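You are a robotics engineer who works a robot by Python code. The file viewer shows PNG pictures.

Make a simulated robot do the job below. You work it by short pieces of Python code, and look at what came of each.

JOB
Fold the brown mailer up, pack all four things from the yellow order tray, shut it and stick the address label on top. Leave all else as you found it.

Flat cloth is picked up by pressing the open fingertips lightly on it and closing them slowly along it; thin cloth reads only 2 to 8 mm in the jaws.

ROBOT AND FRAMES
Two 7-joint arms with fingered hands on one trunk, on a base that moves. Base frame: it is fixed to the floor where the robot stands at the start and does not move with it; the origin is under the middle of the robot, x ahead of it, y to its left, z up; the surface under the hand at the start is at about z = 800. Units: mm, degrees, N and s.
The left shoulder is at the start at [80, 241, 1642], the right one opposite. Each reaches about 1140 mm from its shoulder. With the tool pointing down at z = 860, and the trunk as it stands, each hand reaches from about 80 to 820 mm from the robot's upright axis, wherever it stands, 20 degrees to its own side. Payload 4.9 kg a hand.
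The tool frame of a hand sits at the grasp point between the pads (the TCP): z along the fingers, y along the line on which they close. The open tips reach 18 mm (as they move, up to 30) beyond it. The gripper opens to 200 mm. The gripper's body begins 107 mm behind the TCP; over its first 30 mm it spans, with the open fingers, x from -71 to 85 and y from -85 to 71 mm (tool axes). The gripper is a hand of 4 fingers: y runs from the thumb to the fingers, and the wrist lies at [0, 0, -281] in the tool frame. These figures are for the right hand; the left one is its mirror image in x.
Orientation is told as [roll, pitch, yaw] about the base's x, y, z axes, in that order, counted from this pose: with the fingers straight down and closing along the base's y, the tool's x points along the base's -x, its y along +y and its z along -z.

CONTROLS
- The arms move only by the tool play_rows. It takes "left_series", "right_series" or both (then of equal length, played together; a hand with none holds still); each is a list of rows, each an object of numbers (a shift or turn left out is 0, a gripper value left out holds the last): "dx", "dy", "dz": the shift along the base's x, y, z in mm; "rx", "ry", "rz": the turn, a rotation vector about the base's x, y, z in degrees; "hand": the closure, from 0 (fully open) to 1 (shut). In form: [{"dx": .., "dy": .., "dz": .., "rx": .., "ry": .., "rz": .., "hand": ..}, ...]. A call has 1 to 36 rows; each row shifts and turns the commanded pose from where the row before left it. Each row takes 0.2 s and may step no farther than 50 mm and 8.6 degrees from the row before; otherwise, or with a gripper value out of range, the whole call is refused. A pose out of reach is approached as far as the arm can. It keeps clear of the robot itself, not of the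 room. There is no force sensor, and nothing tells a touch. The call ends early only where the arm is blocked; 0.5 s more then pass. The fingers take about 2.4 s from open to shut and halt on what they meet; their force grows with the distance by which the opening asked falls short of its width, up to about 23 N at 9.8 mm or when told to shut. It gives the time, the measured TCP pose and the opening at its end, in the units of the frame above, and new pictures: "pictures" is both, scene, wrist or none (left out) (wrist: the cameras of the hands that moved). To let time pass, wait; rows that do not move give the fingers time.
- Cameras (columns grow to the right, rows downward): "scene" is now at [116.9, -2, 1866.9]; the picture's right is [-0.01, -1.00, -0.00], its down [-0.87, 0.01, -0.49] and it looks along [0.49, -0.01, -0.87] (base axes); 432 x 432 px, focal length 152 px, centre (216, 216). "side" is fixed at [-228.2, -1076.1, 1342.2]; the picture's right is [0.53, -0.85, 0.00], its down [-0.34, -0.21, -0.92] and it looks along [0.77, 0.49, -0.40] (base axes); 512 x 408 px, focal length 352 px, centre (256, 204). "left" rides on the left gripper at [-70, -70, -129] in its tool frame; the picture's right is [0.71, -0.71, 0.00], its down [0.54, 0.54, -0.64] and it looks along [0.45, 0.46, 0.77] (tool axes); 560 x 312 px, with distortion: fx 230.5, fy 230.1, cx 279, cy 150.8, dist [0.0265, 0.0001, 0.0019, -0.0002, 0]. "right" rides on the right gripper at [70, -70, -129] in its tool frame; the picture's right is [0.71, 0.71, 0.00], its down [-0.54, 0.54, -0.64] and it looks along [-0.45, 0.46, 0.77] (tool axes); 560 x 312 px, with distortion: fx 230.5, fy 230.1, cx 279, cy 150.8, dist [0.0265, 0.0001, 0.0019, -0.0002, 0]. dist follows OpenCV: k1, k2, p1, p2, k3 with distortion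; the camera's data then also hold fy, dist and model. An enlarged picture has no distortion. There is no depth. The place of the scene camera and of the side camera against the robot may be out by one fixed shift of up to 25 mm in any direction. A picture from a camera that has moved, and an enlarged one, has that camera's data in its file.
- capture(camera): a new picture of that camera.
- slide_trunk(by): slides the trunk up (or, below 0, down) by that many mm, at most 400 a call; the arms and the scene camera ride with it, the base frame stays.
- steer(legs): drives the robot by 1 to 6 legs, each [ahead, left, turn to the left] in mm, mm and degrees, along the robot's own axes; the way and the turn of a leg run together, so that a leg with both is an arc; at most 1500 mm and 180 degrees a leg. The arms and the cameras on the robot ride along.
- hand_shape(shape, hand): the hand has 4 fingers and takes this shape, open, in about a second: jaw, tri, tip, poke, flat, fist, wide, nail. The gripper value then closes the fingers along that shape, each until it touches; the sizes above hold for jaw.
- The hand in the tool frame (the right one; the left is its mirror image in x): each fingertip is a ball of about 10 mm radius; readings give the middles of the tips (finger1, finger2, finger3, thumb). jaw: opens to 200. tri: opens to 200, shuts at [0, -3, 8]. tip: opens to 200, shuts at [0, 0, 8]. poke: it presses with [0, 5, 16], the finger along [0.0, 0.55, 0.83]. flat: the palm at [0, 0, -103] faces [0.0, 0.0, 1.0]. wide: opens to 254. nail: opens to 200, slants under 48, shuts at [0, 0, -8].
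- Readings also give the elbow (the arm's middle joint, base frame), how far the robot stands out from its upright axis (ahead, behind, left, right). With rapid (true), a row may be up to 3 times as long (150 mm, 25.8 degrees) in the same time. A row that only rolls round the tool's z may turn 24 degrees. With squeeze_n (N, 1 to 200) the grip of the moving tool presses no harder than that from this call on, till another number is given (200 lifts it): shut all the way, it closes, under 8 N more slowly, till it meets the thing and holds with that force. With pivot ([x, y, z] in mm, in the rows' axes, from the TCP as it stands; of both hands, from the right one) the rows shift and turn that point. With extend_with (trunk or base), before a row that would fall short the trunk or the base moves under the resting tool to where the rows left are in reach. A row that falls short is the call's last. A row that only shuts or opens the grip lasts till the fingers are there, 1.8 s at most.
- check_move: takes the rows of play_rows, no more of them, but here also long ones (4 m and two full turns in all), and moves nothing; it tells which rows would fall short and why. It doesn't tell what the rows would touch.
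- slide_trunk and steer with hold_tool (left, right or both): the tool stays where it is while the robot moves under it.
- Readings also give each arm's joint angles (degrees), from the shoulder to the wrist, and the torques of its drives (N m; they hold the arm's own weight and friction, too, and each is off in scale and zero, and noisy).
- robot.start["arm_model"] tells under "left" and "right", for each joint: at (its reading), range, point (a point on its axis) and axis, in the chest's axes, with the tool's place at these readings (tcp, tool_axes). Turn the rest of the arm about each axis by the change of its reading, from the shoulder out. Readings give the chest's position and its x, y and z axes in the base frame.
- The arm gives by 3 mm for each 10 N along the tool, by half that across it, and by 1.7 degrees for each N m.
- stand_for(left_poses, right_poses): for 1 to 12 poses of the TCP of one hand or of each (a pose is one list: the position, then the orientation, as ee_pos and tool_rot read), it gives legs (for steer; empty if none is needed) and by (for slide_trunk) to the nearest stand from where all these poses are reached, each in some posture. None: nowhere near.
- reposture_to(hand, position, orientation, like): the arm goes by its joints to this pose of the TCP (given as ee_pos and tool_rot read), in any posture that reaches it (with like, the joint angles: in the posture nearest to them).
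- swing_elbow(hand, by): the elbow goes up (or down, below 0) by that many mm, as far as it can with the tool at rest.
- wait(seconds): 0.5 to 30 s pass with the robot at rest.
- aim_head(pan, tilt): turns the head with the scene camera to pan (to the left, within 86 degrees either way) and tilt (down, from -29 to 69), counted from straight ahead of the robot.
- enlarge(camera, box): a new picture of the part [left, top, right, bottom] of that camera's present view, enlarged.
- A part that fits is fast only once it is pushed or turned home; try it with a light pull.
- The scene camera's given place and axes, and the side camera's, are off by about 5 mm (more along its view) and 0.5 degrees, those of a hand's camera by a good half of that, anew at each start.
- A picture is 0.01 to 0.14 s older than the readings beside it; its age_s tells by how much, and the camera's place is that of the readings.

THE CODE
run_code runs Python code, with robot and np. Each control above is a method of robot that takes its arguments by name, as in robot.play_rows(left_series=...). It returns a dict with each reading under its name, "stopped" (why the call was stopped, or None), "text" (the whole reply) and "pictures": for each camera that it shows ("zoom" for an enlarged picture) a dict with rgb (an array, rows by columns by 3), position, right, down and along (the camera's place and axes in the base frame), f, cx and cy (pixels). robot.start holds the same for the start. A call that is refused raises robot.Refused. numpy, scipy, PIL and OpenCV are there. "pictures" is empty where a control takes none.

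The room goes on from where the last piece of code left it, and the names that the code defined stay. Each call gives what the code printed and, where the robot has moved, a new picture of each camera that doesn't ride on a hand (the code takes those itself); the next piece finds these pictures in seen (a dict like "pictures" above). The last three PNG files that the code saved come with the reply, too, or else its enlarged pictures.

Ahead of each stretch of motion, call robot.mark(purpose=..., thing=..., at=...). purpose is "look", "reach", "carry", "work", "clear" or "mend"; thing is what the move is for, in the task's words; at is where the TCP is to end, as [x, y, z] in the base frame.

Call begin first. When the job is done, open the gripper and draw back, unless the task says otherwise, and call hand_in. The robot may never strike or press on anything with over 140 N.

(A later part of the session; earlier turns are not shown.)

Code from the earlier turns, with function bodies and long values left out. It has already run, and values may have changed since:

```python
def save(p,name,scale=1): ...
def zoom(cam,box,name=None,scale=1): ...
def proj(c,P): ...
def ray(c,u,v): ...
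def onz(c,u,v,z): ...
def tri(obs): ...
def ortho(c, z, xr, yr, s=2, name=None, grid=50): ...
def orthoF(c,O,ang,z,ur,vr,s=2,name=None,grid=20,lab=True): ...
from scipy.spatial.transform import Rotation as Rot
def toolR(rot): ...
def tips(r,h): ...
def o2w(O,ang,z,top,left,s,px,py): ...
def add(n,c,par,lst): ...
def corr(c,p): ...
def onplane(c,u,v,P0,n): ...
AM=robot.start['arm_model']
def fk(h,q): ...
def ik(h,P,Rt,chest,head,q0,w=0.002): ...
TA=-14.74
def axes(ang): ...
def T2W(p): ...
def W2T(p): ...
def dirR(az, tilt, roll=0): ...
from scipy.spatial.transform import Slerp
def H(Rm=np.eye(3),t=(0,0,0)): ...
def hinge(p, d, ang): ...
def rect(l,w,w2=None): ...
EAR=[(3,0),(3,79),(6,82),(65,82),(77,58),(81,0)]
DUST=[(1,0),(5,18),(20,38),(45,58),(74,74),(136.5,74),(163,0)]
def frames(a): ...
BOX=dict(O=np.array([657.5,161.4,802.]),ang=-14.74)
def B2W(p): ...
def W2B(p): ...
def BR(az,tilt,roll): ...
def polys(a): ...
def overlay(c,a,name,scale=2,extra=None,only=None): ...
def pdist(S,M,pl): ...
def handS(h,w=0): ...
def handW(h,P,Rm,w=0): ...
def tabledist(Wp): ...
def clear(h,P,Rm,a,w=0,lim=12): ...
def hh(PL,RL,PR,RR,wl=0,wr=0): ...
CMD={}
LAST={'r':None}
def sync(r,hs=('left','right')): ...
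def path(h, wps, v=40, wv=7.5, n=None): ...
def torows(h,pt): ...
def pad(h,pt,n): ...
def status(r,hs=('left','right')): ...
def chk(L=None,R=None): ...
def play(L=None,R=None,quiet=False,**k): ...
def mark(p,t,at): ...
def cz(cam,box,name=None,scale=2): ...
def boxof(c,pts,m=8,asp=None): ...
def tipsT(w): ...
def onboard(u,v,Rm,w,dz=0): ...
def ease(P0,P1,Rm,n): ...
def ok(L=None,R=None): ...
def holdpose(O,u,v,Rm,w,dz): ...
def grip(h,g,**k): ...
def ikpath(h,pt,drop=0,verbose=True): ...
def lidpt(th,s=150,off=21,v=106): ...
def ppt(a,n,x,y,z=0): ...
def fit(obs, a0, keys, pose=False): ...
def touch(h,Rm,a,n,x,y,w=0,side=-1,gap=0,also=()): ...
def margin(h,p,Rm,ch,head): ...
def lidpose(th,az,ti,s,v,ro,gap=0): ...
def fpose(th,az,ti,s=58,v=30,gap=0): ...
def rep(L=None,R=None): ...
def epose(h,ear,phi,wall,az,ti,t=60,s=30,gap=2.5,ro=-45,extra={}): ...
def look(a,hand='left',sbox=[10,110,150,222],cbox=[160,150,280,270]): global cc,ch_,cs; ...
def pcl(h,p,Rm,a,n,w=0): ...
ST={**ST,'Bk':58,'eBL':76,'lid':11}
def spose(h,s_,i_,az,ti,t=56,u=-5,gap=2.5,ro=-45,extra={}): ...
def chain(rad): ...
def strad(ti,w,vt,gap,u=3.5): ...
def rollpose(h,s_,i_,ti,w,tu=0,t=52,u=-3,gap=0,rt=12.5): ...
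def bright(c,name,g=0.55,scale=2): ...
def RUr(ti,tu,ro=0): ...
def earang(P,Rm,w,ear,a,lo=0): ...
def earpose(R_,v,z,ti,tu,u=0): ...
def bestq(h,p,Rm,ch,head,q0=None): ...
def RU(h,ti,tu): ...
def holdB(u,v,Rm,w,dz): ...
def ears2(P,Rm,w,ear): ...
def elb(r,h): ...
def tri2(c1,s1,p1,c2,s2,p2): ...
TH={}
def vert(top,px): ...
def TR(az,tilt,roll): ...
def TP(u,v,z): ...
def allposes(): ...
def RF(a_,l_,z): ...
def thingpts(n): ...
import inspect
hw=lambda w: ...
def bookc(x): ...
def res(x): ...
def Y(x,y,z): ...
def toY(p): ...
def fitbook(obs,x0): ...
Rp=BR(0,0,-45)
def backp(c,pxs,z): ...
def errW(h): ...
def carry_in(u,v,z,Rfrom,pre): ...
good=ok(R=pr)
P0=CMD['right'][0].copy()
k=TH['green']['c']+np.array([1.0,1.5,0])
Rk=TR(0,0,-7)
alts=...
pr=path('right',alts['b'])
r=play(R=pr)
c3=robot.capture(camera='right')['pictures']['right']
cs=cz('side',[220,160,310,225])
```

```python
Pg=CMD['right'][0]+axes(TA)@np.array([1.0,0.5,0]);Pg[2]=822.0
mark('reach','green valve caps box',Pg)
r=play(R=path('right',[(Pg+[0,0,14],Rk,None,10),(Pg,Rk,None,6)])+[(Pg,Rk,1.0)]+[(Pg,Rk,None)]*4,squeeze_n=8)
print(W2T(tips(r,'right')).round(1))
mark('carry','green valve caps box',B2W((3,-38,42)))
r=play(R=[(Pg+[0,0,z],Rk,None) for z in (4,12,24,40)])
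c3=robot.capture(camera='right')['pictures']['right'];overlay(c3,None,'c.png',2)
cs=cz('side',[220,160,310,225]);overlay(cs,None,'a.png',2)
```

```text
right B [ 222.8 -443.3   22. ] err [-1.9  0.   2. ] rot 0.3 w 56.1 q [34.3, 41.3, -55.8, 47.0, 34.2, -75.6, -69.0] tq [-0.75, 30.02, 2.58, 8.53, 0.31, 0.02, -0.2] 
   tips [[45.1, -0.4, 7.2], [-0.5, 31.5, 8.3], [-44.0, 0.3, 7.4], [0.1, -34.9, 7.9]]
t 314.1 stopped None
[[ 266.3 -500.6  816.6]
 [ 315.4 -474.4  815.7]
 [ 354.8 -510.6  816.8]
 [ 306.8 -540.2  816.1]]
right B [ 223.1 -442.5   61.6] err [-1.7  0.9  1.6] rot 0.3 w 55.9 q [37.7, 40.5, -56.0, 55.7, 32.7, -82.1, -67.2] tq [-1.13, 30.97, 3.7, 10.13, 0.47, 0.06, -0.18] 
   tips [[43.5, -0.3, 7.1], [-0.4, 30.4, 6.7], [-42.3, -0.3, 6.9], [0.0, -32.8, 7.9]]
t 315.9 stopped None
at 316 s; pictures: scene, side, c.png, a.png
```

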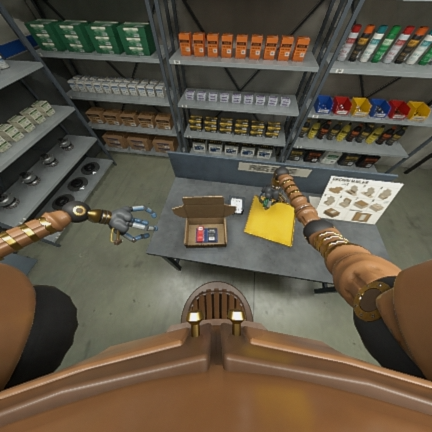

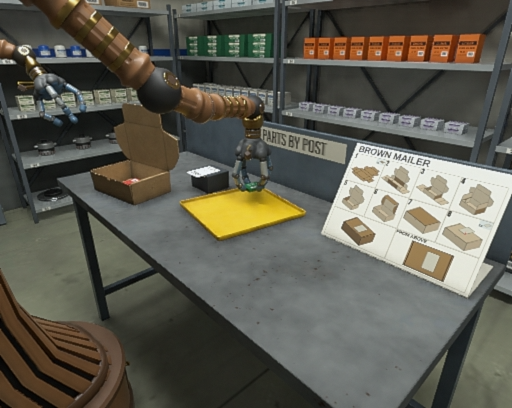

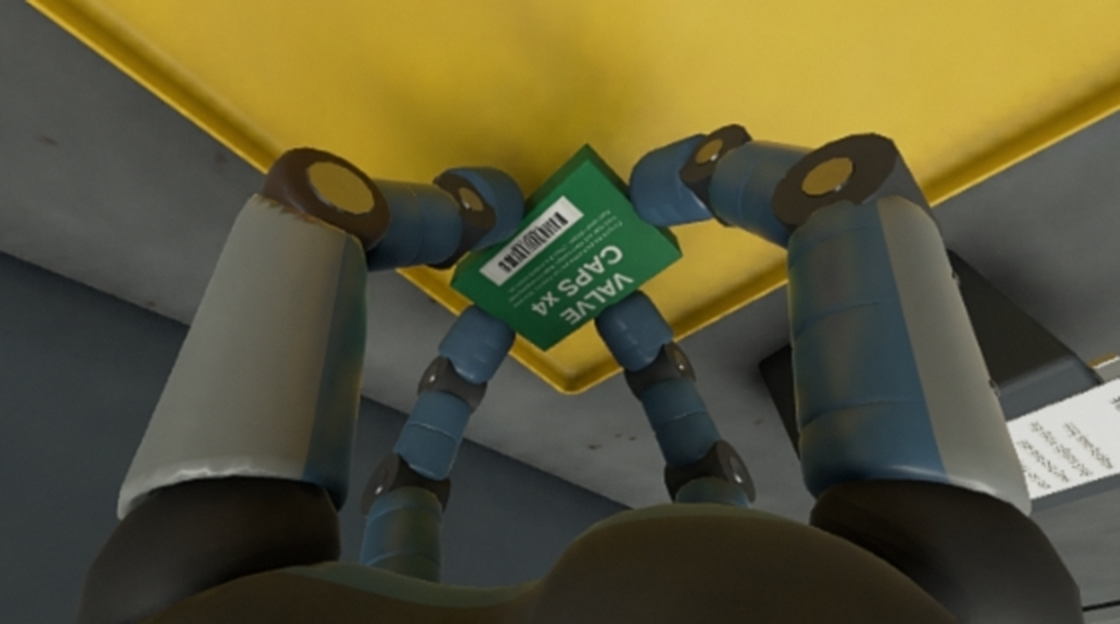

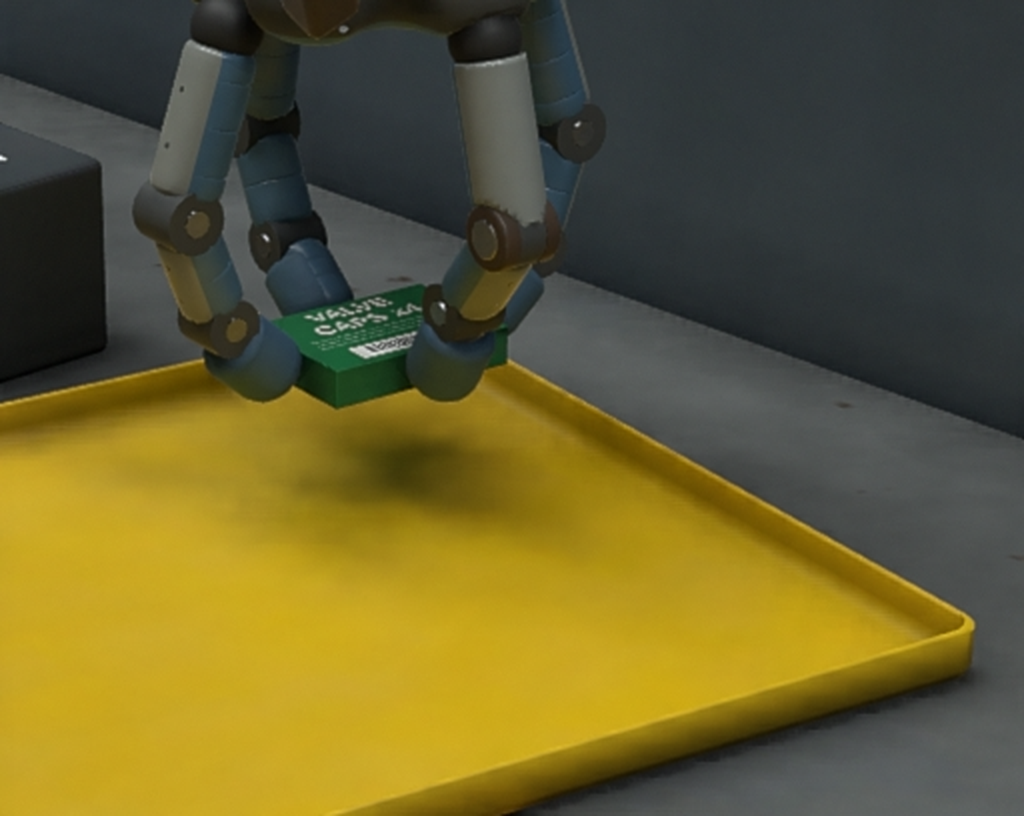

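```python
pr=carry_in(3,-37,41.5,Rk,[(B2W((130,-415,115)),TR(0,0,-18),None,34),(B2W((-10,-270,138)),TR(0,0,-33),None,44)])
good=ok(R=pr);print(len(pr),good)
for p,q,g in pr[3:]: 
    c_=clear('right',p,q,ST,w=76,lim=12)
    if c_: print(W2B(p).round(),c_)
if good:
    r=play(R=pr)
    print(W2B(tips(r,'right')).round(1),elb(r,'right'))
    look(ST,'right',sbox=[70,110,190,215],cbox=[165,180,245,260])
```

```text
20 True
[  2. -38.  93.] lid/palm:11
[  3. -37.  68.] lid/palm:12
right B [  0.9 -36.3  42.9] err [-2.1  0.7  1.4] rot 0.4 w 56.0 q [25.0, 17.8, -70.8, 88.1, 16.6, -93.8, 1.1] tq [-0.63, 13.54, 1.32, 12.36, 0.46, -0.1, -0.14] 
   tips [[43.5, -0.3, 7.1], [0.9, 32.0, 6.3], [-42.3, -0.3, 6.9], [0.0, -32.8, 7.9]]
t 320.2 stopped None
[[-30.   -5.7  35.6]
 [ 23.  -13.2  36.5]
 [ 30.5 -66.6  36.2]
 [-22.4 -59.5  35.1]] [ 231. -266. 1140.]
at 320 s; pictures: scene, side, a.png, b.png, c.png
```

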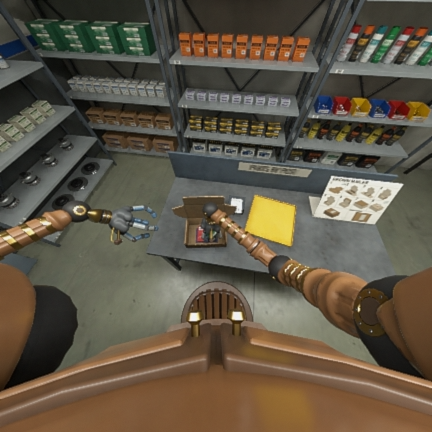

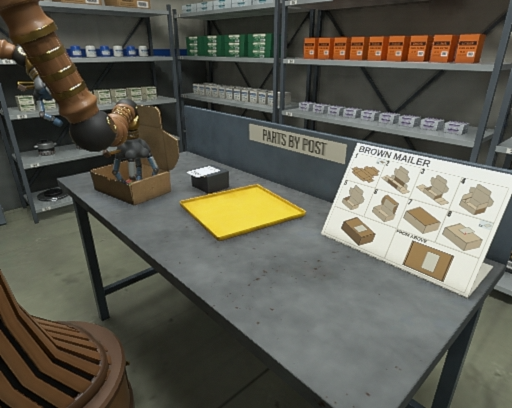

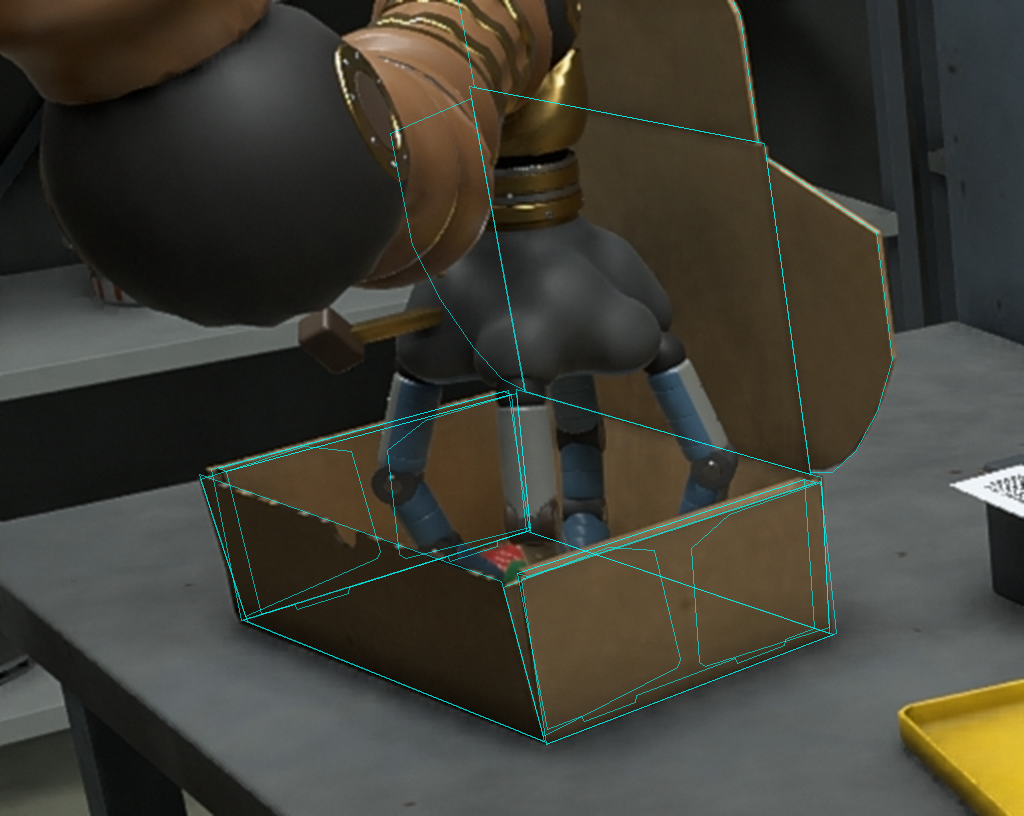

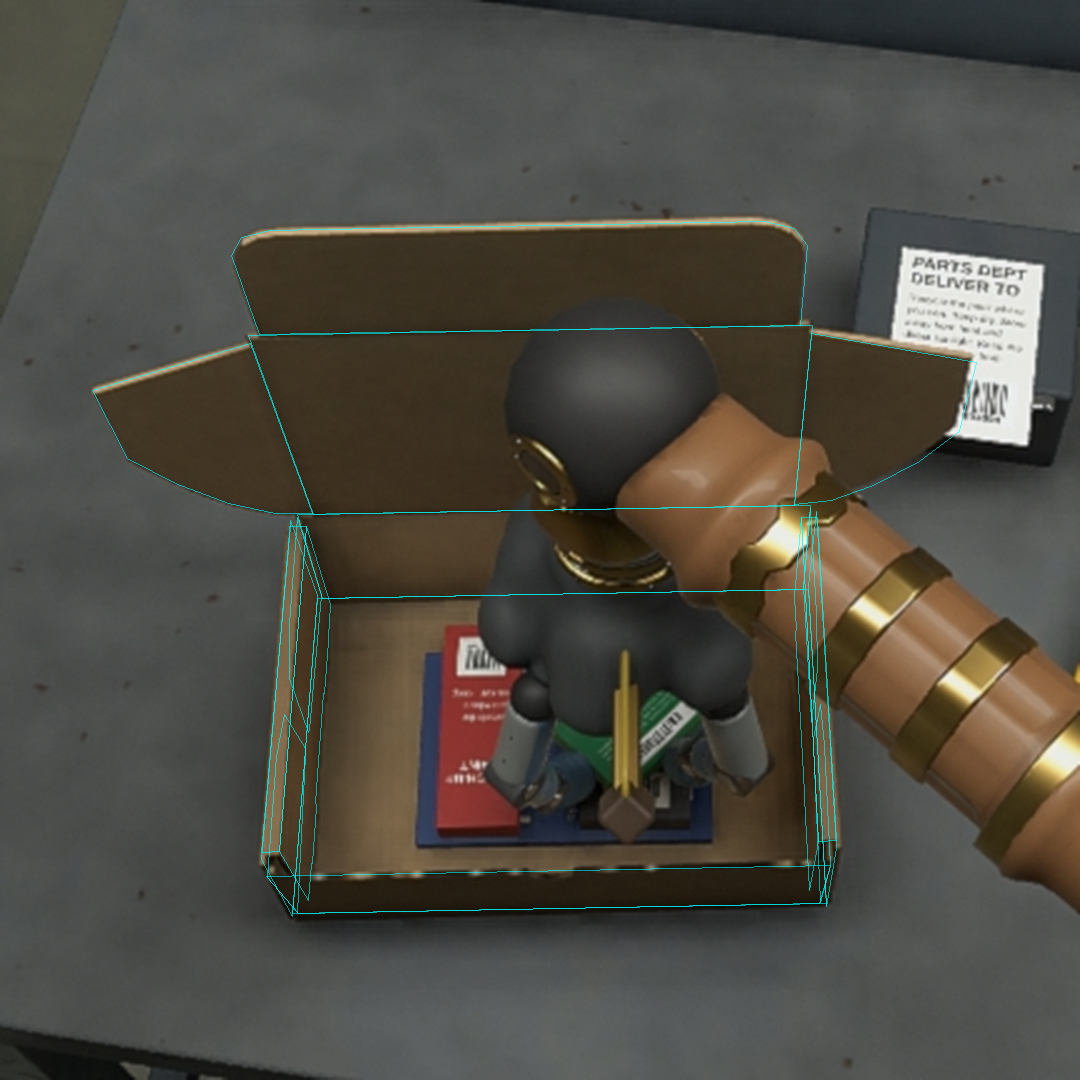

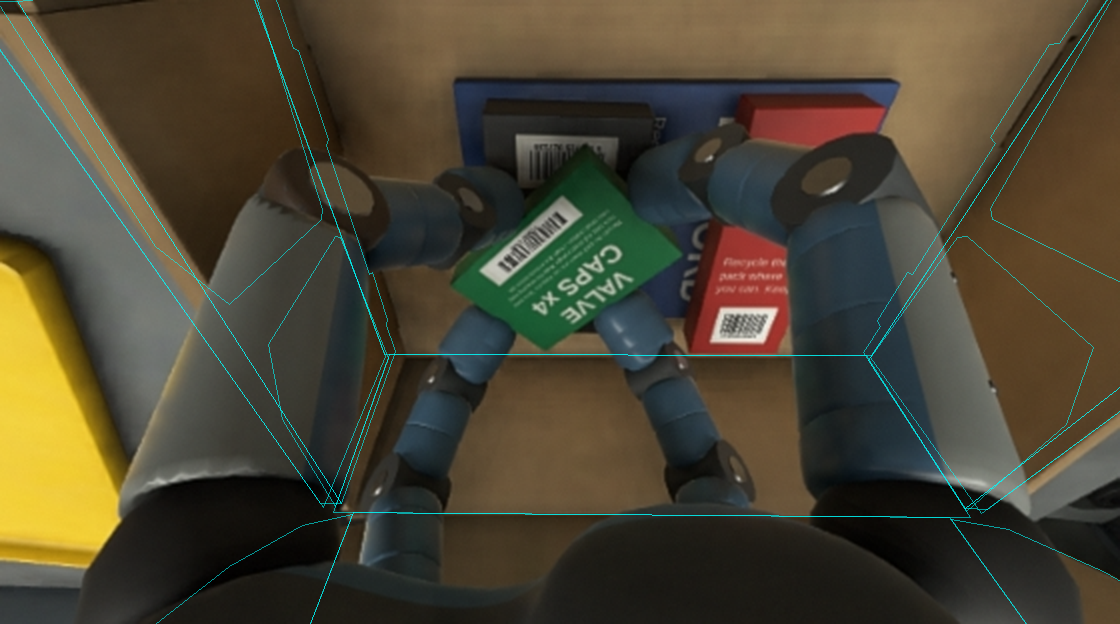

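```python
P0=CMD['right'][0].copy()
mark('clear','green valve caps box',B2W((-12,-42,122)))
pr=[(P0,Rp,hw(84))]+path('right',[(B2W((1,-37,70)),Rp,None,18),(B2W((-12,-42,122)),Rp,None,30)])
r=play(R=pr,squeeze_n=200)
look(ST,'right',sbox=[70,90,200,215],cbox=[165,180,245,260])
print(DUST,EAR)
```

```text
right B [-14.3 -40.6 122.3] err [-2.3  1.4  0.3] rot 0.4 w 84.3 q [28.0, 17.3, -71.6, 100.3, 16.7, -105.0, 2.3] tq [-1.77, 13.72, 1.78, 12.22, 0.58, -0.16, -0.07] 
   tips [[51.8, 0.5, 7.4], [-0.3, 51.6, 7.9], [-53.0, 0.1, 8.1], [0.2, -51.9, 8.5]]
t 322.6 stopped None
[(1, 0), (5, 18), (20, 38), (45, 58), (74, 74), (136.5, 74), (163, 0)] [(3, 0), (3, 79), (6, 82), (65, 82), (77, 58), (81, 0)]
at 323 s; pictures: scene, side, a.png, b.png, c.png
```

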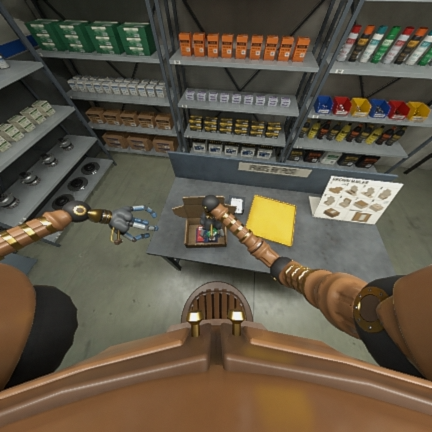

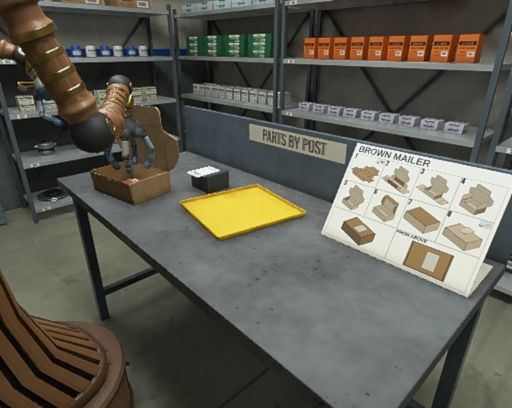

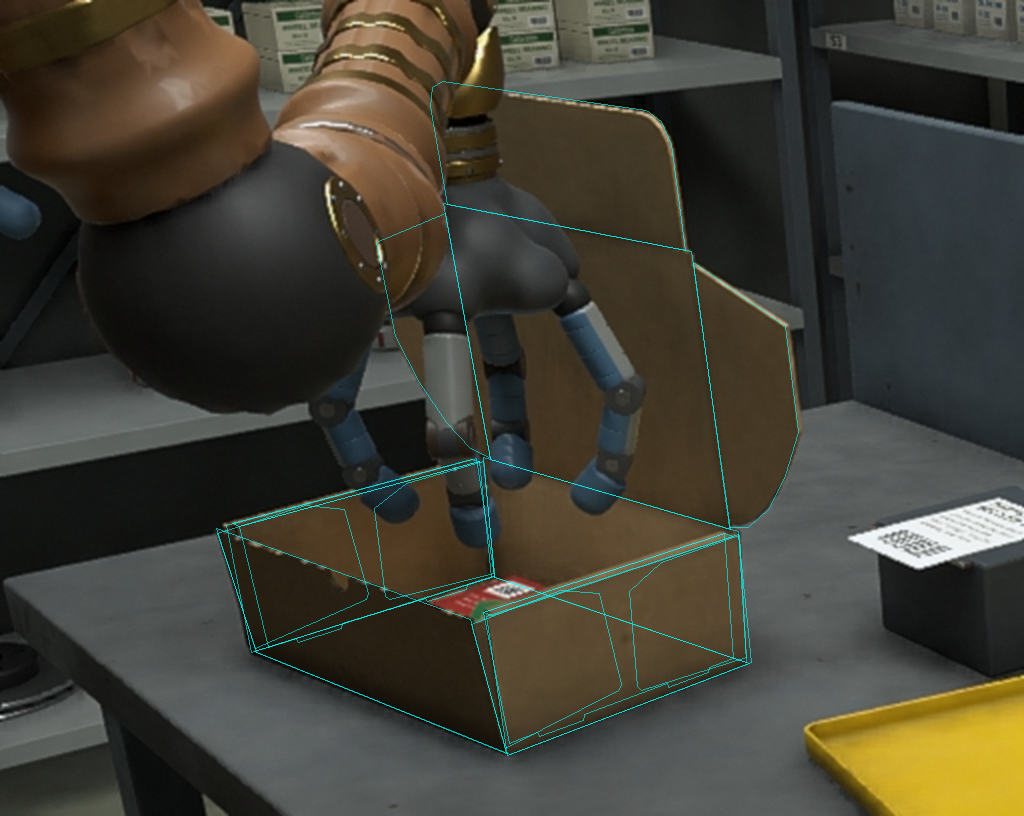

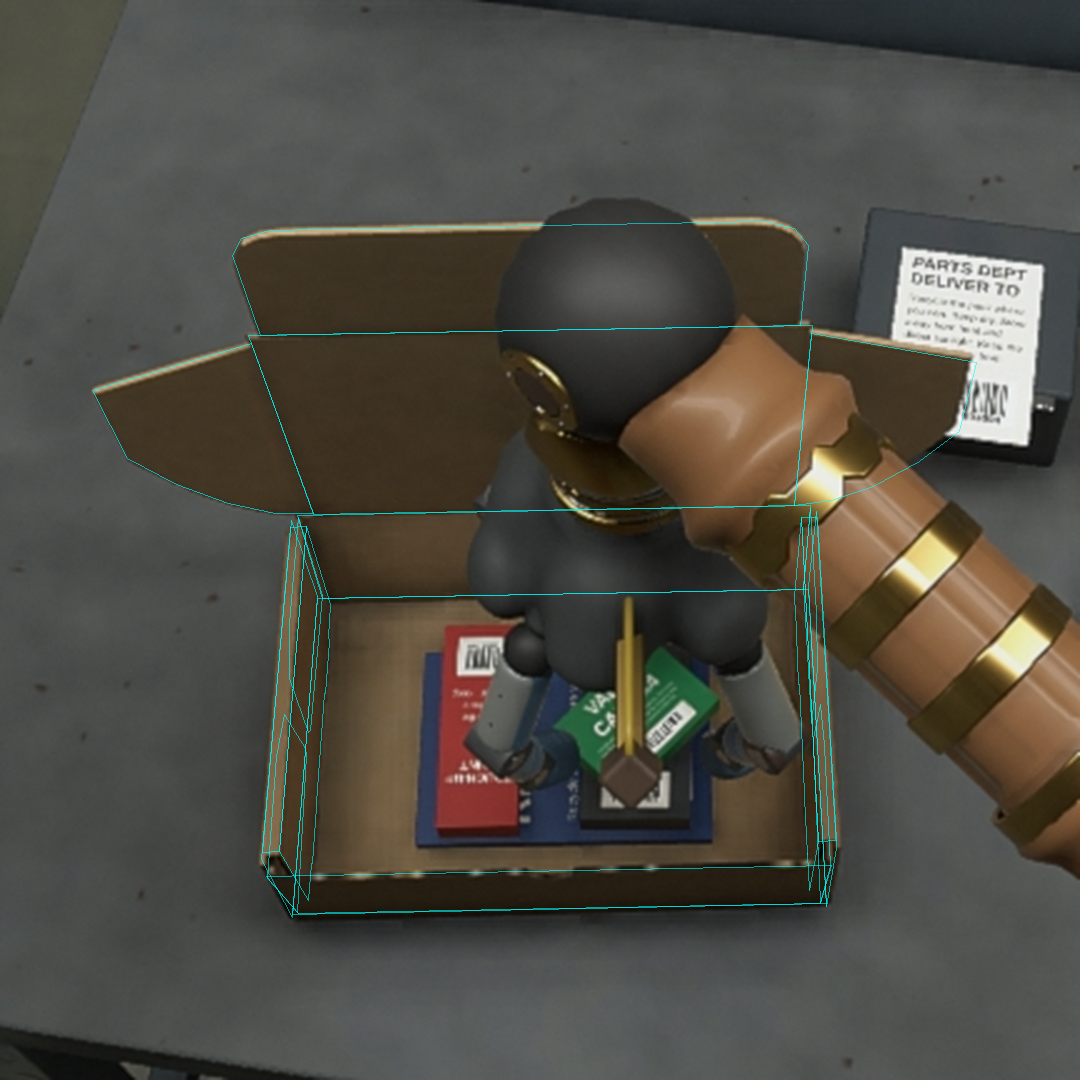

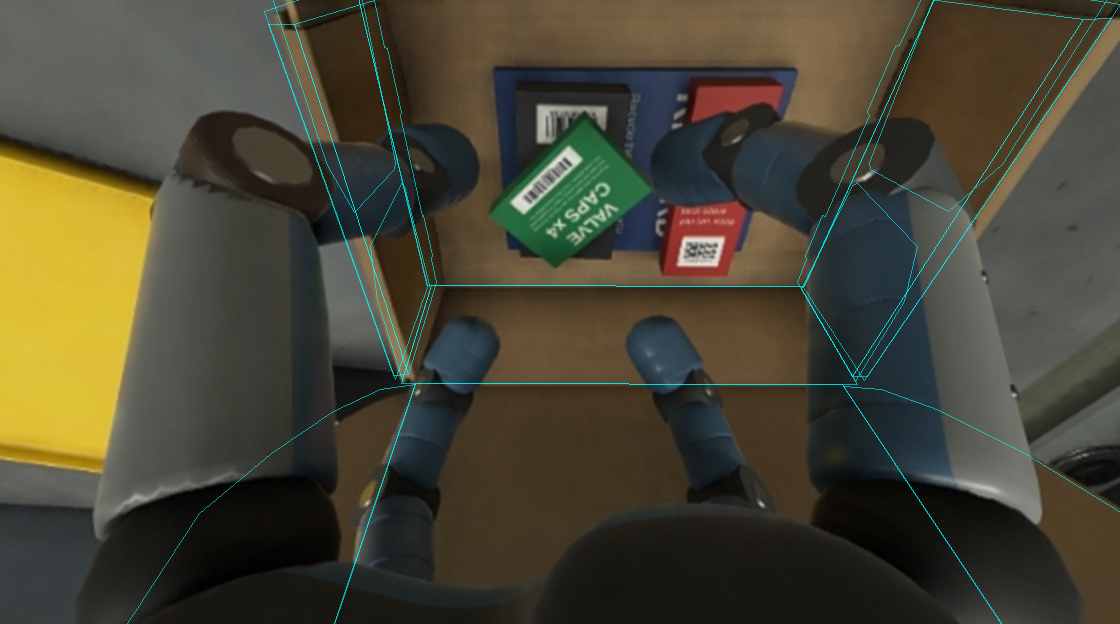

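```python
def flapR(h,a,p,al,cam):
    # tool axes (B frame) for a 2+2 pinch on the dust flap; al: hand leads (+) the flap about the crease
    n='dL' if h=='left' else 'dR';sg=1 if h=='left' else -1
    M=frames({**a,n:a[n]+al})[n][0];D=M[:3,0];S=-sg*M[:3,1];N=M[:3,2]
    z=-(np.cos(np.radians(p))*D+np.sin(np.radians(p))*S);up=-np.sin(np.radians(p))*D+np.cos(np.radians(p))*S
    c={'up':up,'out':-N,'in':N,'down':-up}[cam]
    o=np.cross(z,c)
    # camera direction in tool axes: right (1,-1), left (-1,-1)
    if h=='right': x=(c+o)/np.sqrt(2);y=(-c+o)/np.sqrt(2)
    else: x=(-c+o)/np.sqrt(2);y=(-c-o)/np.sqrt(2)
    Rm=np.stack([x,y,z],1);assert np.linalg.det(Rm)>0.99
    return Rm
def flappose(h,lean,phi,p=45,al=0,cam='up',s=116,d=50,back=0,shift=(0,0,0)):
    n='dL' if h=='left' else 'dR';sg=1 if h=='left' else -1
    a={**ST,'lid':lean+90-ST['Bk'],'dL':phi,'dR':phi}
    M=frames(a)[n][0];c=(M@np.array([d,-sg*s,0,1]))[:3];Rm=flapR(h,a,p,al,cam)
    return B2W(c-back*Rm[:,2]+np.array(shift)),axes(BOX['ang'])@Rm,a
for p in (40,45,50):
  for cam in ('up','out'):
    print('p',p,cam)
    for lean,phi,al in [(-2,12,0),(-4,55,-4),(-4,98,-10),(15,98,-10),(33,98,-10)]:
        PL,RL,a=flappose('left',lean,phi,p,al,cam);PR,RR,_=flappose('right',lean,phi,p,al,cam)
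        ch=np.array(LAST['r']['chest position']);hd=LAST['r']['robot x, y, heading'][2]
        print('  ',lean,phi,W2B(PR).round(),clear('right',PR,RR,a,w=12,lim=14),'| hh',round(hh(PL,RL,PR,RR,12,12)),'marg',margin('left',PL,RL,ch,hd),margin('right',PR,RR,ch,hd))
```

```text
p 40 up
   -2 12 [  85. -169.  198.] dR/tip:-0 dR/fing:10 | hh 287 marg 28 31
   -4 55 [  58. -149.  200.] dR/tip:-1 dR/fing:8 | hh 214 marg 30 -18
   -4 98 [  50. -113.  201.] dR/tip:-3 dR/fing:6 | hh 92 marg 22 22
   15 98 [  13. -113.  181.] dR/tip:-3 dR/fing:6 | hh 92 marg 28 6
   33 98 [ -14. -113.  152.] dR/tip:-3 dR/fing:6 | hh 92 marg 25 41
p 40 out
   -2 12 [  85. -169.  198.] dR/tip:-0 dR/fing:10 | hh 287 marg 22 -24
   -4 55 [  58. -149.  200.] dR/tip:-1 dR/fing:8 | hh 214 marg 23 -6
   -4 98 [  50. -113.  201.] dR/tip:-3 dR/fing:6 | hh 92 marg 22 27
   15 98 [  13. -113.  181.] dR/tip:-3 dR/fing:6 | hh 92 marg 28 32
   33 98 [ -14. -113.  152.] dR/tip:-3 dR/fing:6 | hh 92 marg 29 24
p 45 up
   -2 12 [  85. -169.  198.] dR/tip:-0 dR/fing:10 | hh 286 marg 29 30
   -4 55 [  58. -149.  200.] dR/tip:-1 dR/fing:8 | hh 207 marg 29 -81
   -4 98 [  50. -113.  201.] dR/tip:-3 dR/fing:6 | hh 91 marg 22 16
   15 98 [  13. -113.  181.] dR/tip:-3 dR/fing:6 | hh 91 marg 26 8
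   33 98 [ -14. -113.  152.] dR/tip:-3 dR/fing:6 | hh 91 marg 27 40
p 45 out
   -2 12 [  85. -169.  198.] dR/tip:-0 dR/fing:10 | hh 286 marg 19 -14
   -4 55 [  58. -149.  200.] dR/tip:-1 dR/fing:8 | hh 207 marg 25 25
   -4 98 [  50. -113.  201.] dR/tip:-3 dR/fing:6 | hh 91 marg 22 27
   15 98 [  13. -113.  181.] dR/tip:-3 dR/fing:6 | hh 91 marg 26 30
   33 98 [ -14. -113.  152.] dR/tip:-3 dR/fing:6 | hh 91 marg 29 24
p 50 up
   -2 12 [  85. -169.  198.] dR/tip:-0 dR/fing:10 | hh 285 marg 31 12
   -4 55 [  58. -149.  200.] dR/tip:-1 dR/fing:8 | hh 201 marg 29 -58
   -4 98 [  50. -113.  201.] dR/tip:-3 dR/fing:6 | hh 90 marg 23 20
   15 98 [  13. -113.  181.] dR/tip:-3 dR/fing:6 | hh 90 marg 24 11
   33 98 [ -14. -113.  152.] dR/tip:-3 dR/fing:6 | hh 90 marg 29 28
p 50 out
   -2 12 [  85. -169.  198.] dR/tip:-0 dR/fing:10 | hh 285 marg 17 -6
   -4 55 [  58. -149.  200.] dR/tip:-1 dR/fing:8 | hh 201 marg 14 28
   -4 98 [  50. -113.  201.] dR/tip:-3 dR/fing:6 | hh 90 marg 23 27
   15 98 [  13. -113.  181.] dR/tip:-3 dR/fing:6 | hh 90 marg 24 28
   33 98 [ -14. -113.  152.] dR/tip:-3 dR/fing:6 | hh 90 marg 32 25
at 323 s; pictures: none, as the robot has not moved
```

```python
def seq(h,cam,p=45,shift=(0,0,0)):
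    sg=1 if h=='left' else -1
    Pp,Rg,a=flappose(h,1,8,p,0,cam,back=75);Pq,_,_=flappose(h,1,8,p,0,cam)
    if h=='right':
        S_=Slerp([0,1],Rot.from_matrix(np.array([CMD[h][1],Rg])))
        app=[(B2W((-25,-130,165)),S_(0.35).as_matrix(),hw(54)),(B2W((15,-215,235)),S_(0.8).as_matrix()),(Pp,Rg)]
    else:
        app=[(Pp,Rg,1-54/200)]
    fold=[flappose(h,l_,f_,p,al,cam,shift=np.array(shift)*t_)[:2] for l_,f_,al,t_ in [(-2,22,-1,0),(-4,38,-3,0),(-4,55,-5,0),(-4,70,-7,0),(-4,84,-9,0),(-4,98,-10,0),(8,98,-10,.33),(20,98,-10,.66),(33,98,-10,1)]]
    return app,(Pq,Rg),fold
for h in ('left','right'):
    for cam in ('down','up','out'):
        app,g_,fold=seq(h,cam)
        pr=path(h,app+[g_]+fold)
        t=rep(**{h[0].upper():pr})
        print(h,cam,len(pr),t)
        if cam=='down':
            ikpath(h,pr[::3]+pr[-1:])
```

```text
left down 31 left hand would fall short: row 29, 30, 31 (row 29: joint 3 at its end (1 is at the shoulder); short by 7.0 mm and 3.0 degrees; another posture of the arm reaches the last pose; with extend_with the robot looks for a place from wh
[-42. 278. 283.] [  93.   78. -119.  117.  104.  -46.  -27.] 0.0
[ -0. 275. 281.] [  90.   74. -115.  111.  105.  -50.  -50.] 0.0
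[ 33. 266. 275.] [  86.   70. -111.  106.  106.  -54.  -73.] 0.0
[ 57. 249. 266.] [  83.   66. -108.  101.  105.  -56.  -96.] 0.0
[ 73. 223. 251.] [  79.   63. -106.   98.  104.  -58. -117.] 0.0
[ 80. 168. 198.] [  76.   59. -111.   98.   95.  -49. -108.] 0.0
[ 67. 158. 200.] [  87.   50. -113.  110.   67.  -49.  -73.] 0.0
[ 54. 141. 201.] [ 103.   36. -122.  121.   33.  -57.  -46.] 0.0
[ 50. 118. 201.] [ 104.   30. -132.  125.    3.  -67.  -15.] 0.0
[ 20. 113. 186.] [  88.   45. -144.  123.  -29.  -63.   32.] 0.1
[-14. 113. 152.] [  53.   46. -144.  109.  -40.  -97.   62.] 62.6
[-14. 113. 152.] [  53.   46. -144.  109.  -40.  -97.   62.] 62.6
left up 29 left hand would fall short: row 25, 26, 27, 28, 29 (row 25: joint 1, 7 at its end (1 is at the shoulder); short by 11.0 mm and 6.0 degrees; another posture of the arm reaches the last pose; with extend_with the robot looks for a p
left out 41 left hand would fall short: row 29, 30, 31, 32, 33, 34, 35, 36 (row 29: joint 3, 5 at its end (1 is at the shoulder); short by 5.0 mm and 5.0 degrees; another posture of the arm reaches the last pose; with extend_with the robot lo
right down 31 every row is in reach
[-18. -63. 131.] [  40.   12.  -77.  105.   12. -104.  -11.] 0.0
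[ -25. -122.  160.] [  41.   -9.  -52.  118.    3. -101.  -58.] 0.0
[ -14. -175.  197.] [  45.  -10.  -42.  122.   18. -103.  -87.] 0.0
[  13. -214.  233.] [  49.   -2.  -38.  118.   37. -107. -105.] 0.0
[  76. -220.  248.] [  46.   11.  -37.  104.   54. -104. -118.] 0.0
[  78. -167.  198.] [  43.    5.  -39.  103.   47.  -94. -113.] 0.0
[  66. -157.  200.] [ 44.  -6. -39. 114.  33. -87. -97.] 0.0
[  53. -140.  201.] [ 44. -18. -43. 121.  13. -75. -80.] 0.0
[  50. -118.  201.] [ 51. -28. -56. 122. -13. -64. -59.] 0.0
[  20. -113.  186.] [ 42. -40. -43. 119. -15. -32. -58.] 0.0
[ -14. -113.  152.] [ 30. -39. -31. 104. -12.   8. -54.] 0.0
[ -14. -113.  152.] [ 30. -39. -31. 104. -12.   8. -54.] 0.0
right up 32 right hand would fall short: row 28, 29, 30, 31, 32 (row 28: the arm would meet the robot's body; short by 14.0 mm and 7.0 degrees; another posture of the arm reaches the last pose; with extend_with the robot looks for a place fro
right out 42 right hand would fall short: row 36 (row 36: joint 3 at its end (1 is at the shoulder); short by 8.0 mm and 4.0 degrees; the last pose is in reach with the trunk moved by 50.0 mm; with extend_with the robot looks for a place from
at 323 s; pictures: scene, side
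```

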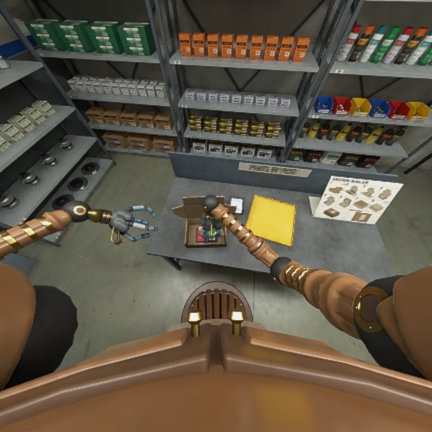

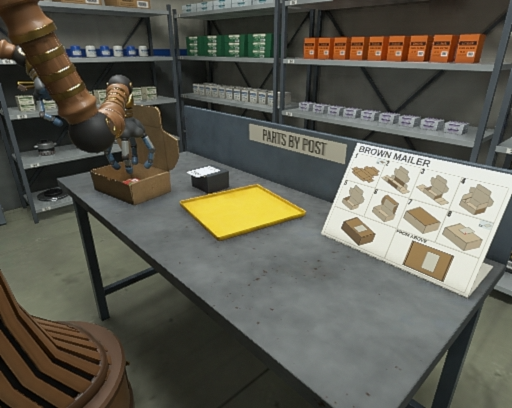

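```python
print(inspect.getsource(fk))
ch=np.array(LAST['r']['chest position']);hd=LAST['r']['robot x, y, heading'][2]
def track(h,poses,q0,drop=0):
    q=np.array(q0,float);out=[];rg=np.array(AM[h]['range'])
    for p,Rm,*_ in poses:
        q,e=ik(h,p,Rm,ch-[0,0,drop],hd,q);el=fk(h,q)[2]
        out.append((q.copy(),e,el,np.minimum(q-rg[:,0],rg[:,1]-q).min()))
    return out
print(fk('right',np.array(LAST['r']['right_joint angles']))[2],elb(LAST['r'],'right'))
print(fk('left',np.array(LAST['r']['left_joint angles']))[2],elb(LAST['r'],'left'))
rng=np.random.default_rng(0)
for h in ('left','right'):
    app,g_,fold=seq(h,'down');poses=[app[-1][:2],g_]+fold;found=[]
    rg=np.array(AM[h]['range'])
    for t in range(60):
        q0=rg[:,0]+(rg[:,1]-rg[:,0])*rng.uniform(.15,.85,7)
        q,e=ik(h,poses[0][0],poses[0][1],ch,hd,q0)
        if e>1: continue
        o=track(h,poses,q)
        if max(x[1] for x in o)>1: continue
        found.append((min(x[3] for x in o),o))
    found.sort(key=lambda x:-x[0])
    for m,o in found[:10]: print(h,round(m),o[0][0].round(),np.round(o[0][2]),'->',o[-1][0].round(),np.round(o[-1][2]))
```

```text
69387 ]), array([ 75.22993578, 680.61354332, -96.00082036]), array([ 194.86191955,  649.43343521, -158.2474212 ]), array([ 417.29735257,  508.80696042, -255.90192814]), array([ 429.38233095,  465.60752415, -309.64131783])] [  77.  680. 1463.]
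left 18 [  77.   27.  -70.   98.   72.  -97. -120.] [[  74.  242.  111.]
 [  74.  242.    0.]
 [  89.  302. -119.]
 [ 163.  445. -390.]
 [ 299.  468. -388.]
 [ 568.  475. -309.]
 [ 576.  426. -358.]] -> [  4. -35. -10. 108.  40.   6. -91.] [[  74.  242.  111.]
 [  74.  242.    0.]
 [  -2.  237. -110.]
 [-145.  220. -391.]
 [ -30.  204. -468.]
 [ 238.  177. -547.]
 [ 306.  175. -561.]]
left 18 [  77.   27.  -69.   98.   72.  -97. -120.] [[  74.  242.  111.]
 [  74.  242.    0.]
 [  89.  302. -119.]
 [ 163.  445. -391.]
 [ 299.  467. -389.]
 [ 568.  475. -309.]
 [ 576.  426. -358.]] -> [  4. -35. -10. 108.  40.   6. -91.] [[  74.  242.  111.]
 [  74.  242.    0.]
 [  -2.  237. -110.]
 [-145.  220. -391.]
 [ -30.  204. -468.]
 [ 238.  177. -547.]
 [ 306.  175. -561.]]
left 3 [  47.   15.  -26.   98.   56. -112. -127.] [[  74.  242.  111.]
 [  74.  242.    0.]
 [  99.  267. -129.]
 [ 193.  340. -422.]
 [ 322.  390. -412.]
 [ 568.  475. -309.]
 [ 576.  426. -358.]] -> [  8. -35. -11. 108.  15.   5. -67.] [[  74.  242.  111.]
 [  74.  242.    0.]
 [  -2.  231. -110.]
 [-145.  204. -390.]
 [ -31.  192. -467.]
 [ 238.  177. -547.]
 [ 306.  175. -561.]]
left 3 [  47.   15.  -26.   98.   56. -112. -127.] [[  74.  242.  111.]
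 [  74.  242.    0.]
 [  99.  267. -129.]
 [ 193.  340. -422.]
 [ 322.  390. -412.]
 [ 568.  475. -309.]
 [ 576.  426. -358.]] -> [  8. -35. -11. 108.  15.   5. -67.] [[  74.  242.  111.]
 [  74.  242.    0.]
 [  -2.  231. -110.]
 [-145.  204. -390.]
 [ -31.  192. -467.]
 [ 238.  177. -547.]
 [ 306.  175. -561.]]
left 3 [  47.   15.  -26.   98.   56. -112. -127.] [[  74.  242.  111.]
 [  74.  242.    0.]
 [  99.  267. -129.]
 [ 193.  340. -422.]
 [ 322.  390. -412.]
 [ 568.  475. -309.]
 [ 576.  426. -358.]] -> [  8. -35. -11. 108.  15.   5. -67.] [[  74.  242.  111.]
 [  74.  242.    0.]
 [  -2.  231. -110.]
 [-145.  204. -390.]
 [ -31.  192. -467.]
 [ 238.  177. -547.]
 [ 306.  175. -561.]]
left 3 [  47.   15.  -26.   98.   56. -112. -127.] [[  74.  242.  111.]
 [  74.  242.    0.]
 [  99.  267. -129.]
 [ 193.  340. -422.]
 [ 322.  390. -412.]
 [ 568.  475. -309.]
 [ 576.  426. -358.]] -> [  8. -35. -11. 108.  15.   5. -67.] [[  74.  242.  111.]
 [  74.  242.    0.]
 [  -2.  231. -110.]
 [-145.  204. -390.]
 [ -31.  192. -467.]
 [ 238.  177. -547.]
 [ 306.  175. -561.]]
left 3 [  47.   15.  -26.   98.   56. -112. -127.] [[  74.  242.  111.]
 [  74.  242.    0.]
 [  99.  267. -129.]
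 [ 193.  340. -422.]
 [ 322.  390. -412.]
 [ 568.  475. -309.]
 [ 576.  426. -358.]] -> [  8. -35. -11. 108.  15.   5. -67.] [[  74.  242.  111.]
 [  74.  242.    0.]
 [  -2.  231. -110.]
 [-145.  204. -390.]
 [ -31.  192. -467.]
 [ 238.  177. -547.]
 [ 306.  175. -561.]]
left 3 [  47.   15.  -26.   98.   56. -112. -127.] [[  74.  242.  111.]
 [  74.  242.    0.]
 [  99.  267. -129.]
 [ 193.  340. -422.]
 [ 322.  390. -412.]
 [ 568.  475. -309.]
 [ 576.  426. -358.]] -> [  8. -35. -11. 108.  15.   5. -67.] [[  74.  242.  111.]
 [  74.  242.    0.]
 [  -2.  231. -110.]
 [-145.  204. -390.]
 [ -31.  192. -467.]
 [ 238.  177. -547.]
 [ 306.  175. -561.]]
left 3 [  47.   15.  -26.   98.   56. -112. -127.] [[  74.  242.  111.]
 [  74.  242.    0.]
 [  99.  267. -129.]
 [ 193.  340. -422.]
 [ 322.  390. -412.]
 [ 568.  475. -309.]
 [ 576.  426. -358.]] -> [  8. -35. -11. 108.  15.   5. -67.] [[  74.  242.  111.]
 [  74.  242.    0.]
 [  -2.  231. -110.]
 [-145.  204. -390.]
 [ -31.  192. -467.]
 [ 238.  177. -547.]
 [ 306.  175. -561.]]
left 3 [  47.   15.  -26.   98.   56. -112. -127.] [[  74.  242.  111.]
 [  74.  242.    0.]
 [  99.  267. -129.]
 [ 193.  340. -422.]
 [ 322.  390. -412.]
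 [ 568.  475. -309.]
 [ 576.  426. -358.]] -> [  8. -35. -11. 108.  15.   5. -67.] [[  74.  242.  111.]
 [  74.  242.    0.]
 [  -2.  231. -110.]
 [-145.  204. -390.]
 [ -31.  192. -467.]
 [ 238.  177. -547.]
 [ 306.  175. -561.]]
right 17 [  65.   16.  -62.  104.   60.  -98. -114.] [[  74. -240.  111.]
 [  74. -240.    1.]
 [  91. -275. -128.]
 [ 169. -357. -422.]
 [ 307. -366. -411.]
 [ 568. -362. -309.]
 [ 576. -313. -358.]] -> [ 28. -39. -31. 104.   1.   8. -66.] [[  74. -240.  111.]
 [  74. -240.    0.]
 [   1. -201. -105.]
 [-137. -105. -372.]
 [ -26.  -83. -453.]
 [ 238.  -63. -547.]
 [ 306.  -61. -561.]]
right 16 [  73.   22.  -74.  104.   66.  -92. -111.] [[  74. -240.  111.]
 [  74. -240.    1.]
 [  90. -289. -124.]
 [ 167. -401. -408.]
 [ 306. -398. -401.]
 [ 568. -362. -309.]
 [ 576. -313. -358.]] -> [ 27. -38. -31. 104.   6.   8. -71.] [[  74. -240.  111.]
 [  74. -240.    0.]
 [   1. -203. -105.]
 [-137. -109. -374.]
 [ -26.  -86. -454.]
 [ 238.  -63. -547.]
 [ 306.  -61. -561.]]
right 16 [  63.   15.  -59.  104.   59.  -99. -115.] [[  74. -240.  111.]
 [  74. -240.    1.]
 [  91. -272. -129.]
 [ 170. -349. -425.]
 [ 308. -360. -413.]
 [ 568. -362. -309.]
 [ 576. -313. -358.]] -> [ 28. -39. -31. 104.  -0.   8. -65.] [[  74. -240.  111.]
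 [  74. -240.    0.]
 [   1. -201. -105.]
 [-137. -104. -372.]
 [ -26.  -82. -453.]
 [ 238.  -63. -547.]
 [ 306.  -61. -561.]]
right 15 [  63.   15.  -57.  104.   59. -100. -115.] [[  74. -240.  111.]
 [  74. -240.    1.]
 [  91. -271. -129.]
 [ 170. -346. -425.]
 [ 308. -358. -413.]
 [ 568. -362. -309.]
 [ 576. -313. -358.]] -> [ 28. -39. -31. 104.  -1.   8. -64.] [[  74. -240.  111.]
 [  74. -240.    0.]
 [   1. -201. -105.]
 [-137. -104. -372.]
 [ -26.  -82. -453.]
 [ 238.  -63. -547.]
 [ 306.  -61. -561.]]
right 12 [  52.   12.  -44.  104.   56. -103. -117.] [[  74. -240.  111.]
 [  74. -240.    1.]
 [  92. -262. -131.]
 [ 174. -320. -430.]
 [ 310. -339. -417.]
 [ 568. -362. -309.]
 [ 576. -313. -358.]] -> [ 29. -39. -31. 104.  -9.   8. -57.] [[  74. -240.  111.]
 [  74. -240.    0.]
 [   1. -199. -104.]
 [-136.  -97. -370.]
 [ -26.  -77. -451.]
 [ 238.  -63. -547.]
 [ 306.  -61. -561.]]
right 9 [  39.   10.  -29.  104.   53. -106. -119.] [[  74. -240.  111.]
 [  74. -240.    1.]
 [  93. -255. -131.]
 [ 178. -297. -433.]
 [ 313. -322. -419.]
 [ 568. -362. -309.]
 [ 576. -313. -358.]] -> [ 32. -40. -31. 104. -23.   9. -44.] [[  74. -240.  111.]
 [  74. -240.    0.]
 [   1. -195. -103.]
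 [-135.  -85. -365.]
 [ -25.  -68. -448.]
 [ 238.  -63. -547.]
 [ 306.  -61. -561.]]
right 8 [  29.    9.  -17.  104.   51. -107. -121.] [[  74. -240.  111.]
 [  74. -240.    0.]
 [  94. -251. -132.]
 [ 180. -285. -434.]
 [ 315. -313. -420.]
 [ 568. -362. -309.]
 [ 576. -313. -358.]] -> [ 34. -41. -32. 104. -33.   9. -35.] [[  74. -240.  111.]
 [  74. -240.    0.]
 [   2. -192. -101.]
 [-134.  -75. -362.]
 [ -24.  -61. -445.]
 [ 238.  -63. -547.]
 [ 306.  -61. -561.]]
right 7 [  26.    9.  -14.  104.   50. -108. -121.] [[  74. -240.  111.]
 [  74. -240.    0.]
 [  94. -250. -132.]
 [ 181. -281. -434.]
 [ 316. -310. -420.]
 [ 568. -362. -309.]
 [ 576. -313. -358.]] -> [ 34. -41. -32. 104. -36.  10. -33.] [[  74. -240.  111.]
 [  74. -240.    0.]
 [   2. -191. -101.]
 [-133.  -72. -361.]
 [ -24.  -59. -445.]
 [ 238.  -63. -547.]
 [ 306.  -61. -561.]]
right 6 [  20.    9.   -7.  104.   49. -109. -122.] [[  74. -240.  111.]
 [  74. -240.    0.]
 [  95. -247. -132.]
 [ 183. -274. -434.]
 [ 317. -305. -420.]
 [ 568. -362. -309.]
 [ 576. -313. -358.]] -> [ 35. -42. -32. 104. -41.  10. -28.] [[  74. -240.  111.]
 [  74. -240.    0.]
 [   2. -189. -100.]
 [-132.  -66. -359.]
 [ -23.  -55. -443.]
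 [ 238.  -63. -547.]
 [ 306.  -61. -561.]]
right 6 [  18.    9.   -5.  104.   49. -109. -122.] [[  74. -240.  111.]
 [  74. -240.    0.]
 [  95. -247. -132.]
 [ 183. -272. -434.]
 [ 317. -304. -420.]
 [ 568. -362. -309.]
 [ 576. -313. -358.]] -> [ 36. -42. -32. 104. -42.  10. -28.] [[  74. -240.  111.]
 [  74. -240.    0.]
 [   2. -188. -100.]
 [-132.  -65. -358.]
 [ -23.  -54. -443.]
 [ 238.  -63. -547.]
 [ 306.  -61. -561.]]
at 323 s; pictures: none, as the robot has not moved
```

```python
ch0=np.array(LAST['r']['chest position'])
def scan(h,poses,ch_,n=40,top=6):
    global ch
    ch=ch_;found=[];rg=np.array(AM[h]['range'])
    for t in range(n):
        q0=rg[:,0]+(rg[:,1]-rg[:,0])*rng.uniform(.15,.85,7)
        q,e=ik(h,poses[0][0],poses[0][1],ch,hd,q0)
        if e>1: continue
        o=track(h,poses,q)
        if max(x[1] for x in o)>1: continue
        found.append((min(x[3] for x in o),o))
    found.sort(key=lambda x:-x[0]);last=None;k_=0
    for m,o in found:
        if last is not None and np.abs(o[0][0]-last).max()<8: continue
        last=o[0][0];k_+=1
        print(h,round(m),o[0][0].round(),o[0][2][3].round(),'->',o[-1][0].round(),o[-1][2][3].round())
        if k_>=top: break
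print(W2B(ch0))
for back,left,p in [(110,60,45),(110,60,55),(150,60,50)]:
    print('back',back,'p',p)
    c_=ch0+axes(hd)@np.array([-back,left,0])
    for h in ('left','right'):
        app,g_,fold=seq(h,'down',p=p);scan(h,[app[-1][:2],g_]+fold,c_,n=25,top=4)
```

```text
[-525.69183471  -56.89569682  757.4       ]
back 110 p 45
left 25 [  51.   33.  -54.   83.   70.  -90. -119.] [ 267.  425. -362.] -> [ 32. -25. -33.  99. -14.   0. -46.] [ -47.  137. -419.]
left 13 [  30.   25.  -20.   83.   55. -102. -125.] [ 277.  343. -387.] -> [  8. -20. -21.  99. -87. -11.  36.] [ -40.  211. -433.]
left 11 [  24.   24.  -11.   83.   51. -104. -127.] [ 282.  324. -390.] -> [  2. -20. -17.  99. -86. -14.  36.] [ -37.  226. -435.]
left 7 [  11.   24.    7.   83.   44. -108. -131.] [ 292.  289. -390.] -> [-13. -19.  -7.  99. -83. -19.  38.] [ -26.  260. -437.]
right 32 [  57.   39.  -66.   82.   78.  -83. -117.] [ 267. -466. -337.] -> [ 31. -25. -32.  99.  -5.   0. -54.] [ -47. -142. -421.]
right 24 [  50.   32.  -51.   82.   69.  -91. -120.] [ 267. -420. -363.] -> [ 31. -25. -32.  99. -12.   0. -47.] [ -47. -142. -421.]
right 8 [  17.   24.    0.   82.   47. -107. -130.] [ 289. -304. -389.] -> [ -5. -19. -12.  99. -84. -15.  37.] [ -34. -242. -435.]
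right 3 [  55.   79. -118.   82.  -44.   41.   49.] [ 353. -577. -103.] -> [  42.   54. -144.   99.  -44.  -86.   77.] [ 347. -448. -289.]
back 110 p 55
left 26 [  52.   38.  -62.   88.   66.  -89. -109.] [ 283.  445. -342.] -> [ 32. -25. -35. 105. -15. -16. -45.] [ -45.  137. -420.]
left 11 [  28.   26.  -23.   88.   47. -104. -119.] [ 287.  336. -384.] -> [ 18. -21. -28. 105. -31. -19. -24.] [ -41.  183. -430.]
left 6 [  14.   25.   -3.   88.   39. -109. -124.] [ 294.  293. -388.] -> [  1. -19. -17. 105. -40. -23.  -8.] [ -32.  228. -436.]
left 4 [   7.   25.    7.   88.   35. -111. -127.] [ 298.  274. -388.] -> [-10. -18. -10. 105. -44. -26.  -2.] [ -25.  251. -438.]
right 19 [  45.   32.  -48.   87.   58.  -96. -113.] [ 281. -403. -363.] -> [ 29. -24. -32. 105. -17. -17. -42.] [ -45. -149. -423.]
right 13 [  35.   28.  -32.   87.   51. -102. -118.] [ 284. -360. -378.] -> [ 23. -23. -29. 105. -23. -18. -33.] [ -44. -167. -427.]
right 8 [  59.   55.  -87.   87.   84.  -71. -105.] [ 301. -533. -253.] -> [  83.   32. -139.  105.  -49.  -54.   40.] [ 127. -447. -395.]
right 3 [   4.   25.   12.   87.   33. -112. -129.] [ 302. -265. -386.] -> [-14. -18.  -6. 105. -43. -26.  -1.] [ -24. -260. -437.]
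back 150 p 50
left 23 [  41.   36.  -45.   77.   64.  -92. -118.] [ 311.  406. -345.] -> [ 35. -20. -39.  98. -25. -10. -33.] [  -9.  151. -432.]
left 15 [  54.   66.  -97.   77.  105.  -58. -115.] [ 348.  544. -189.] -> [  73.   32. -132.   98.  -54.  -54.   48.] [ 166.  438. -393.]
left 15 [  26.   31.  -19.   77.   51. -100. -124.] [ 317.  342. -364.] -> [ 25. -18. -33.  98. -39. -12. -15.] [  -7.  177. -437.]
left 9 [  12.   29.    2.   77.   41. -106. -129.] [ 326.  296. -368.] -> [ -3. -14. -14.  98. -54. -19.   8.] [   4.  235. -443.]
right 39 [  53.   51.  -76.   77.   85.  -74. -114.] [ 318. -498. -275.] -> [ 38. -21. -39.  99. -13. -10. -47.] [ -10. -141. -429.]
right 33 [  50.   44.  -64.   77.   76.  -82. -115.] [ 312. -462. -310.] -> [ 37. -21. -39.  99. -15. -10. -43.] [ -10. -144. -430.]
right 28 [  46.   39.  -54.   77.   70.  -87. -117.] [ 310. -434. -329.] -> [ 35. -20. -38.  99. -19. -10. -40.] [ -10. -148. -431.]
right 22 [  40.   35.  -43.   77.   63.  -93. -119.] [ 310. -402. -345.] -> [ 33. -20. -37.  99. -23. -10. -34.] [ -10. -155. -432.]
at 323 s; pictures: none, as the robot has not moved
```

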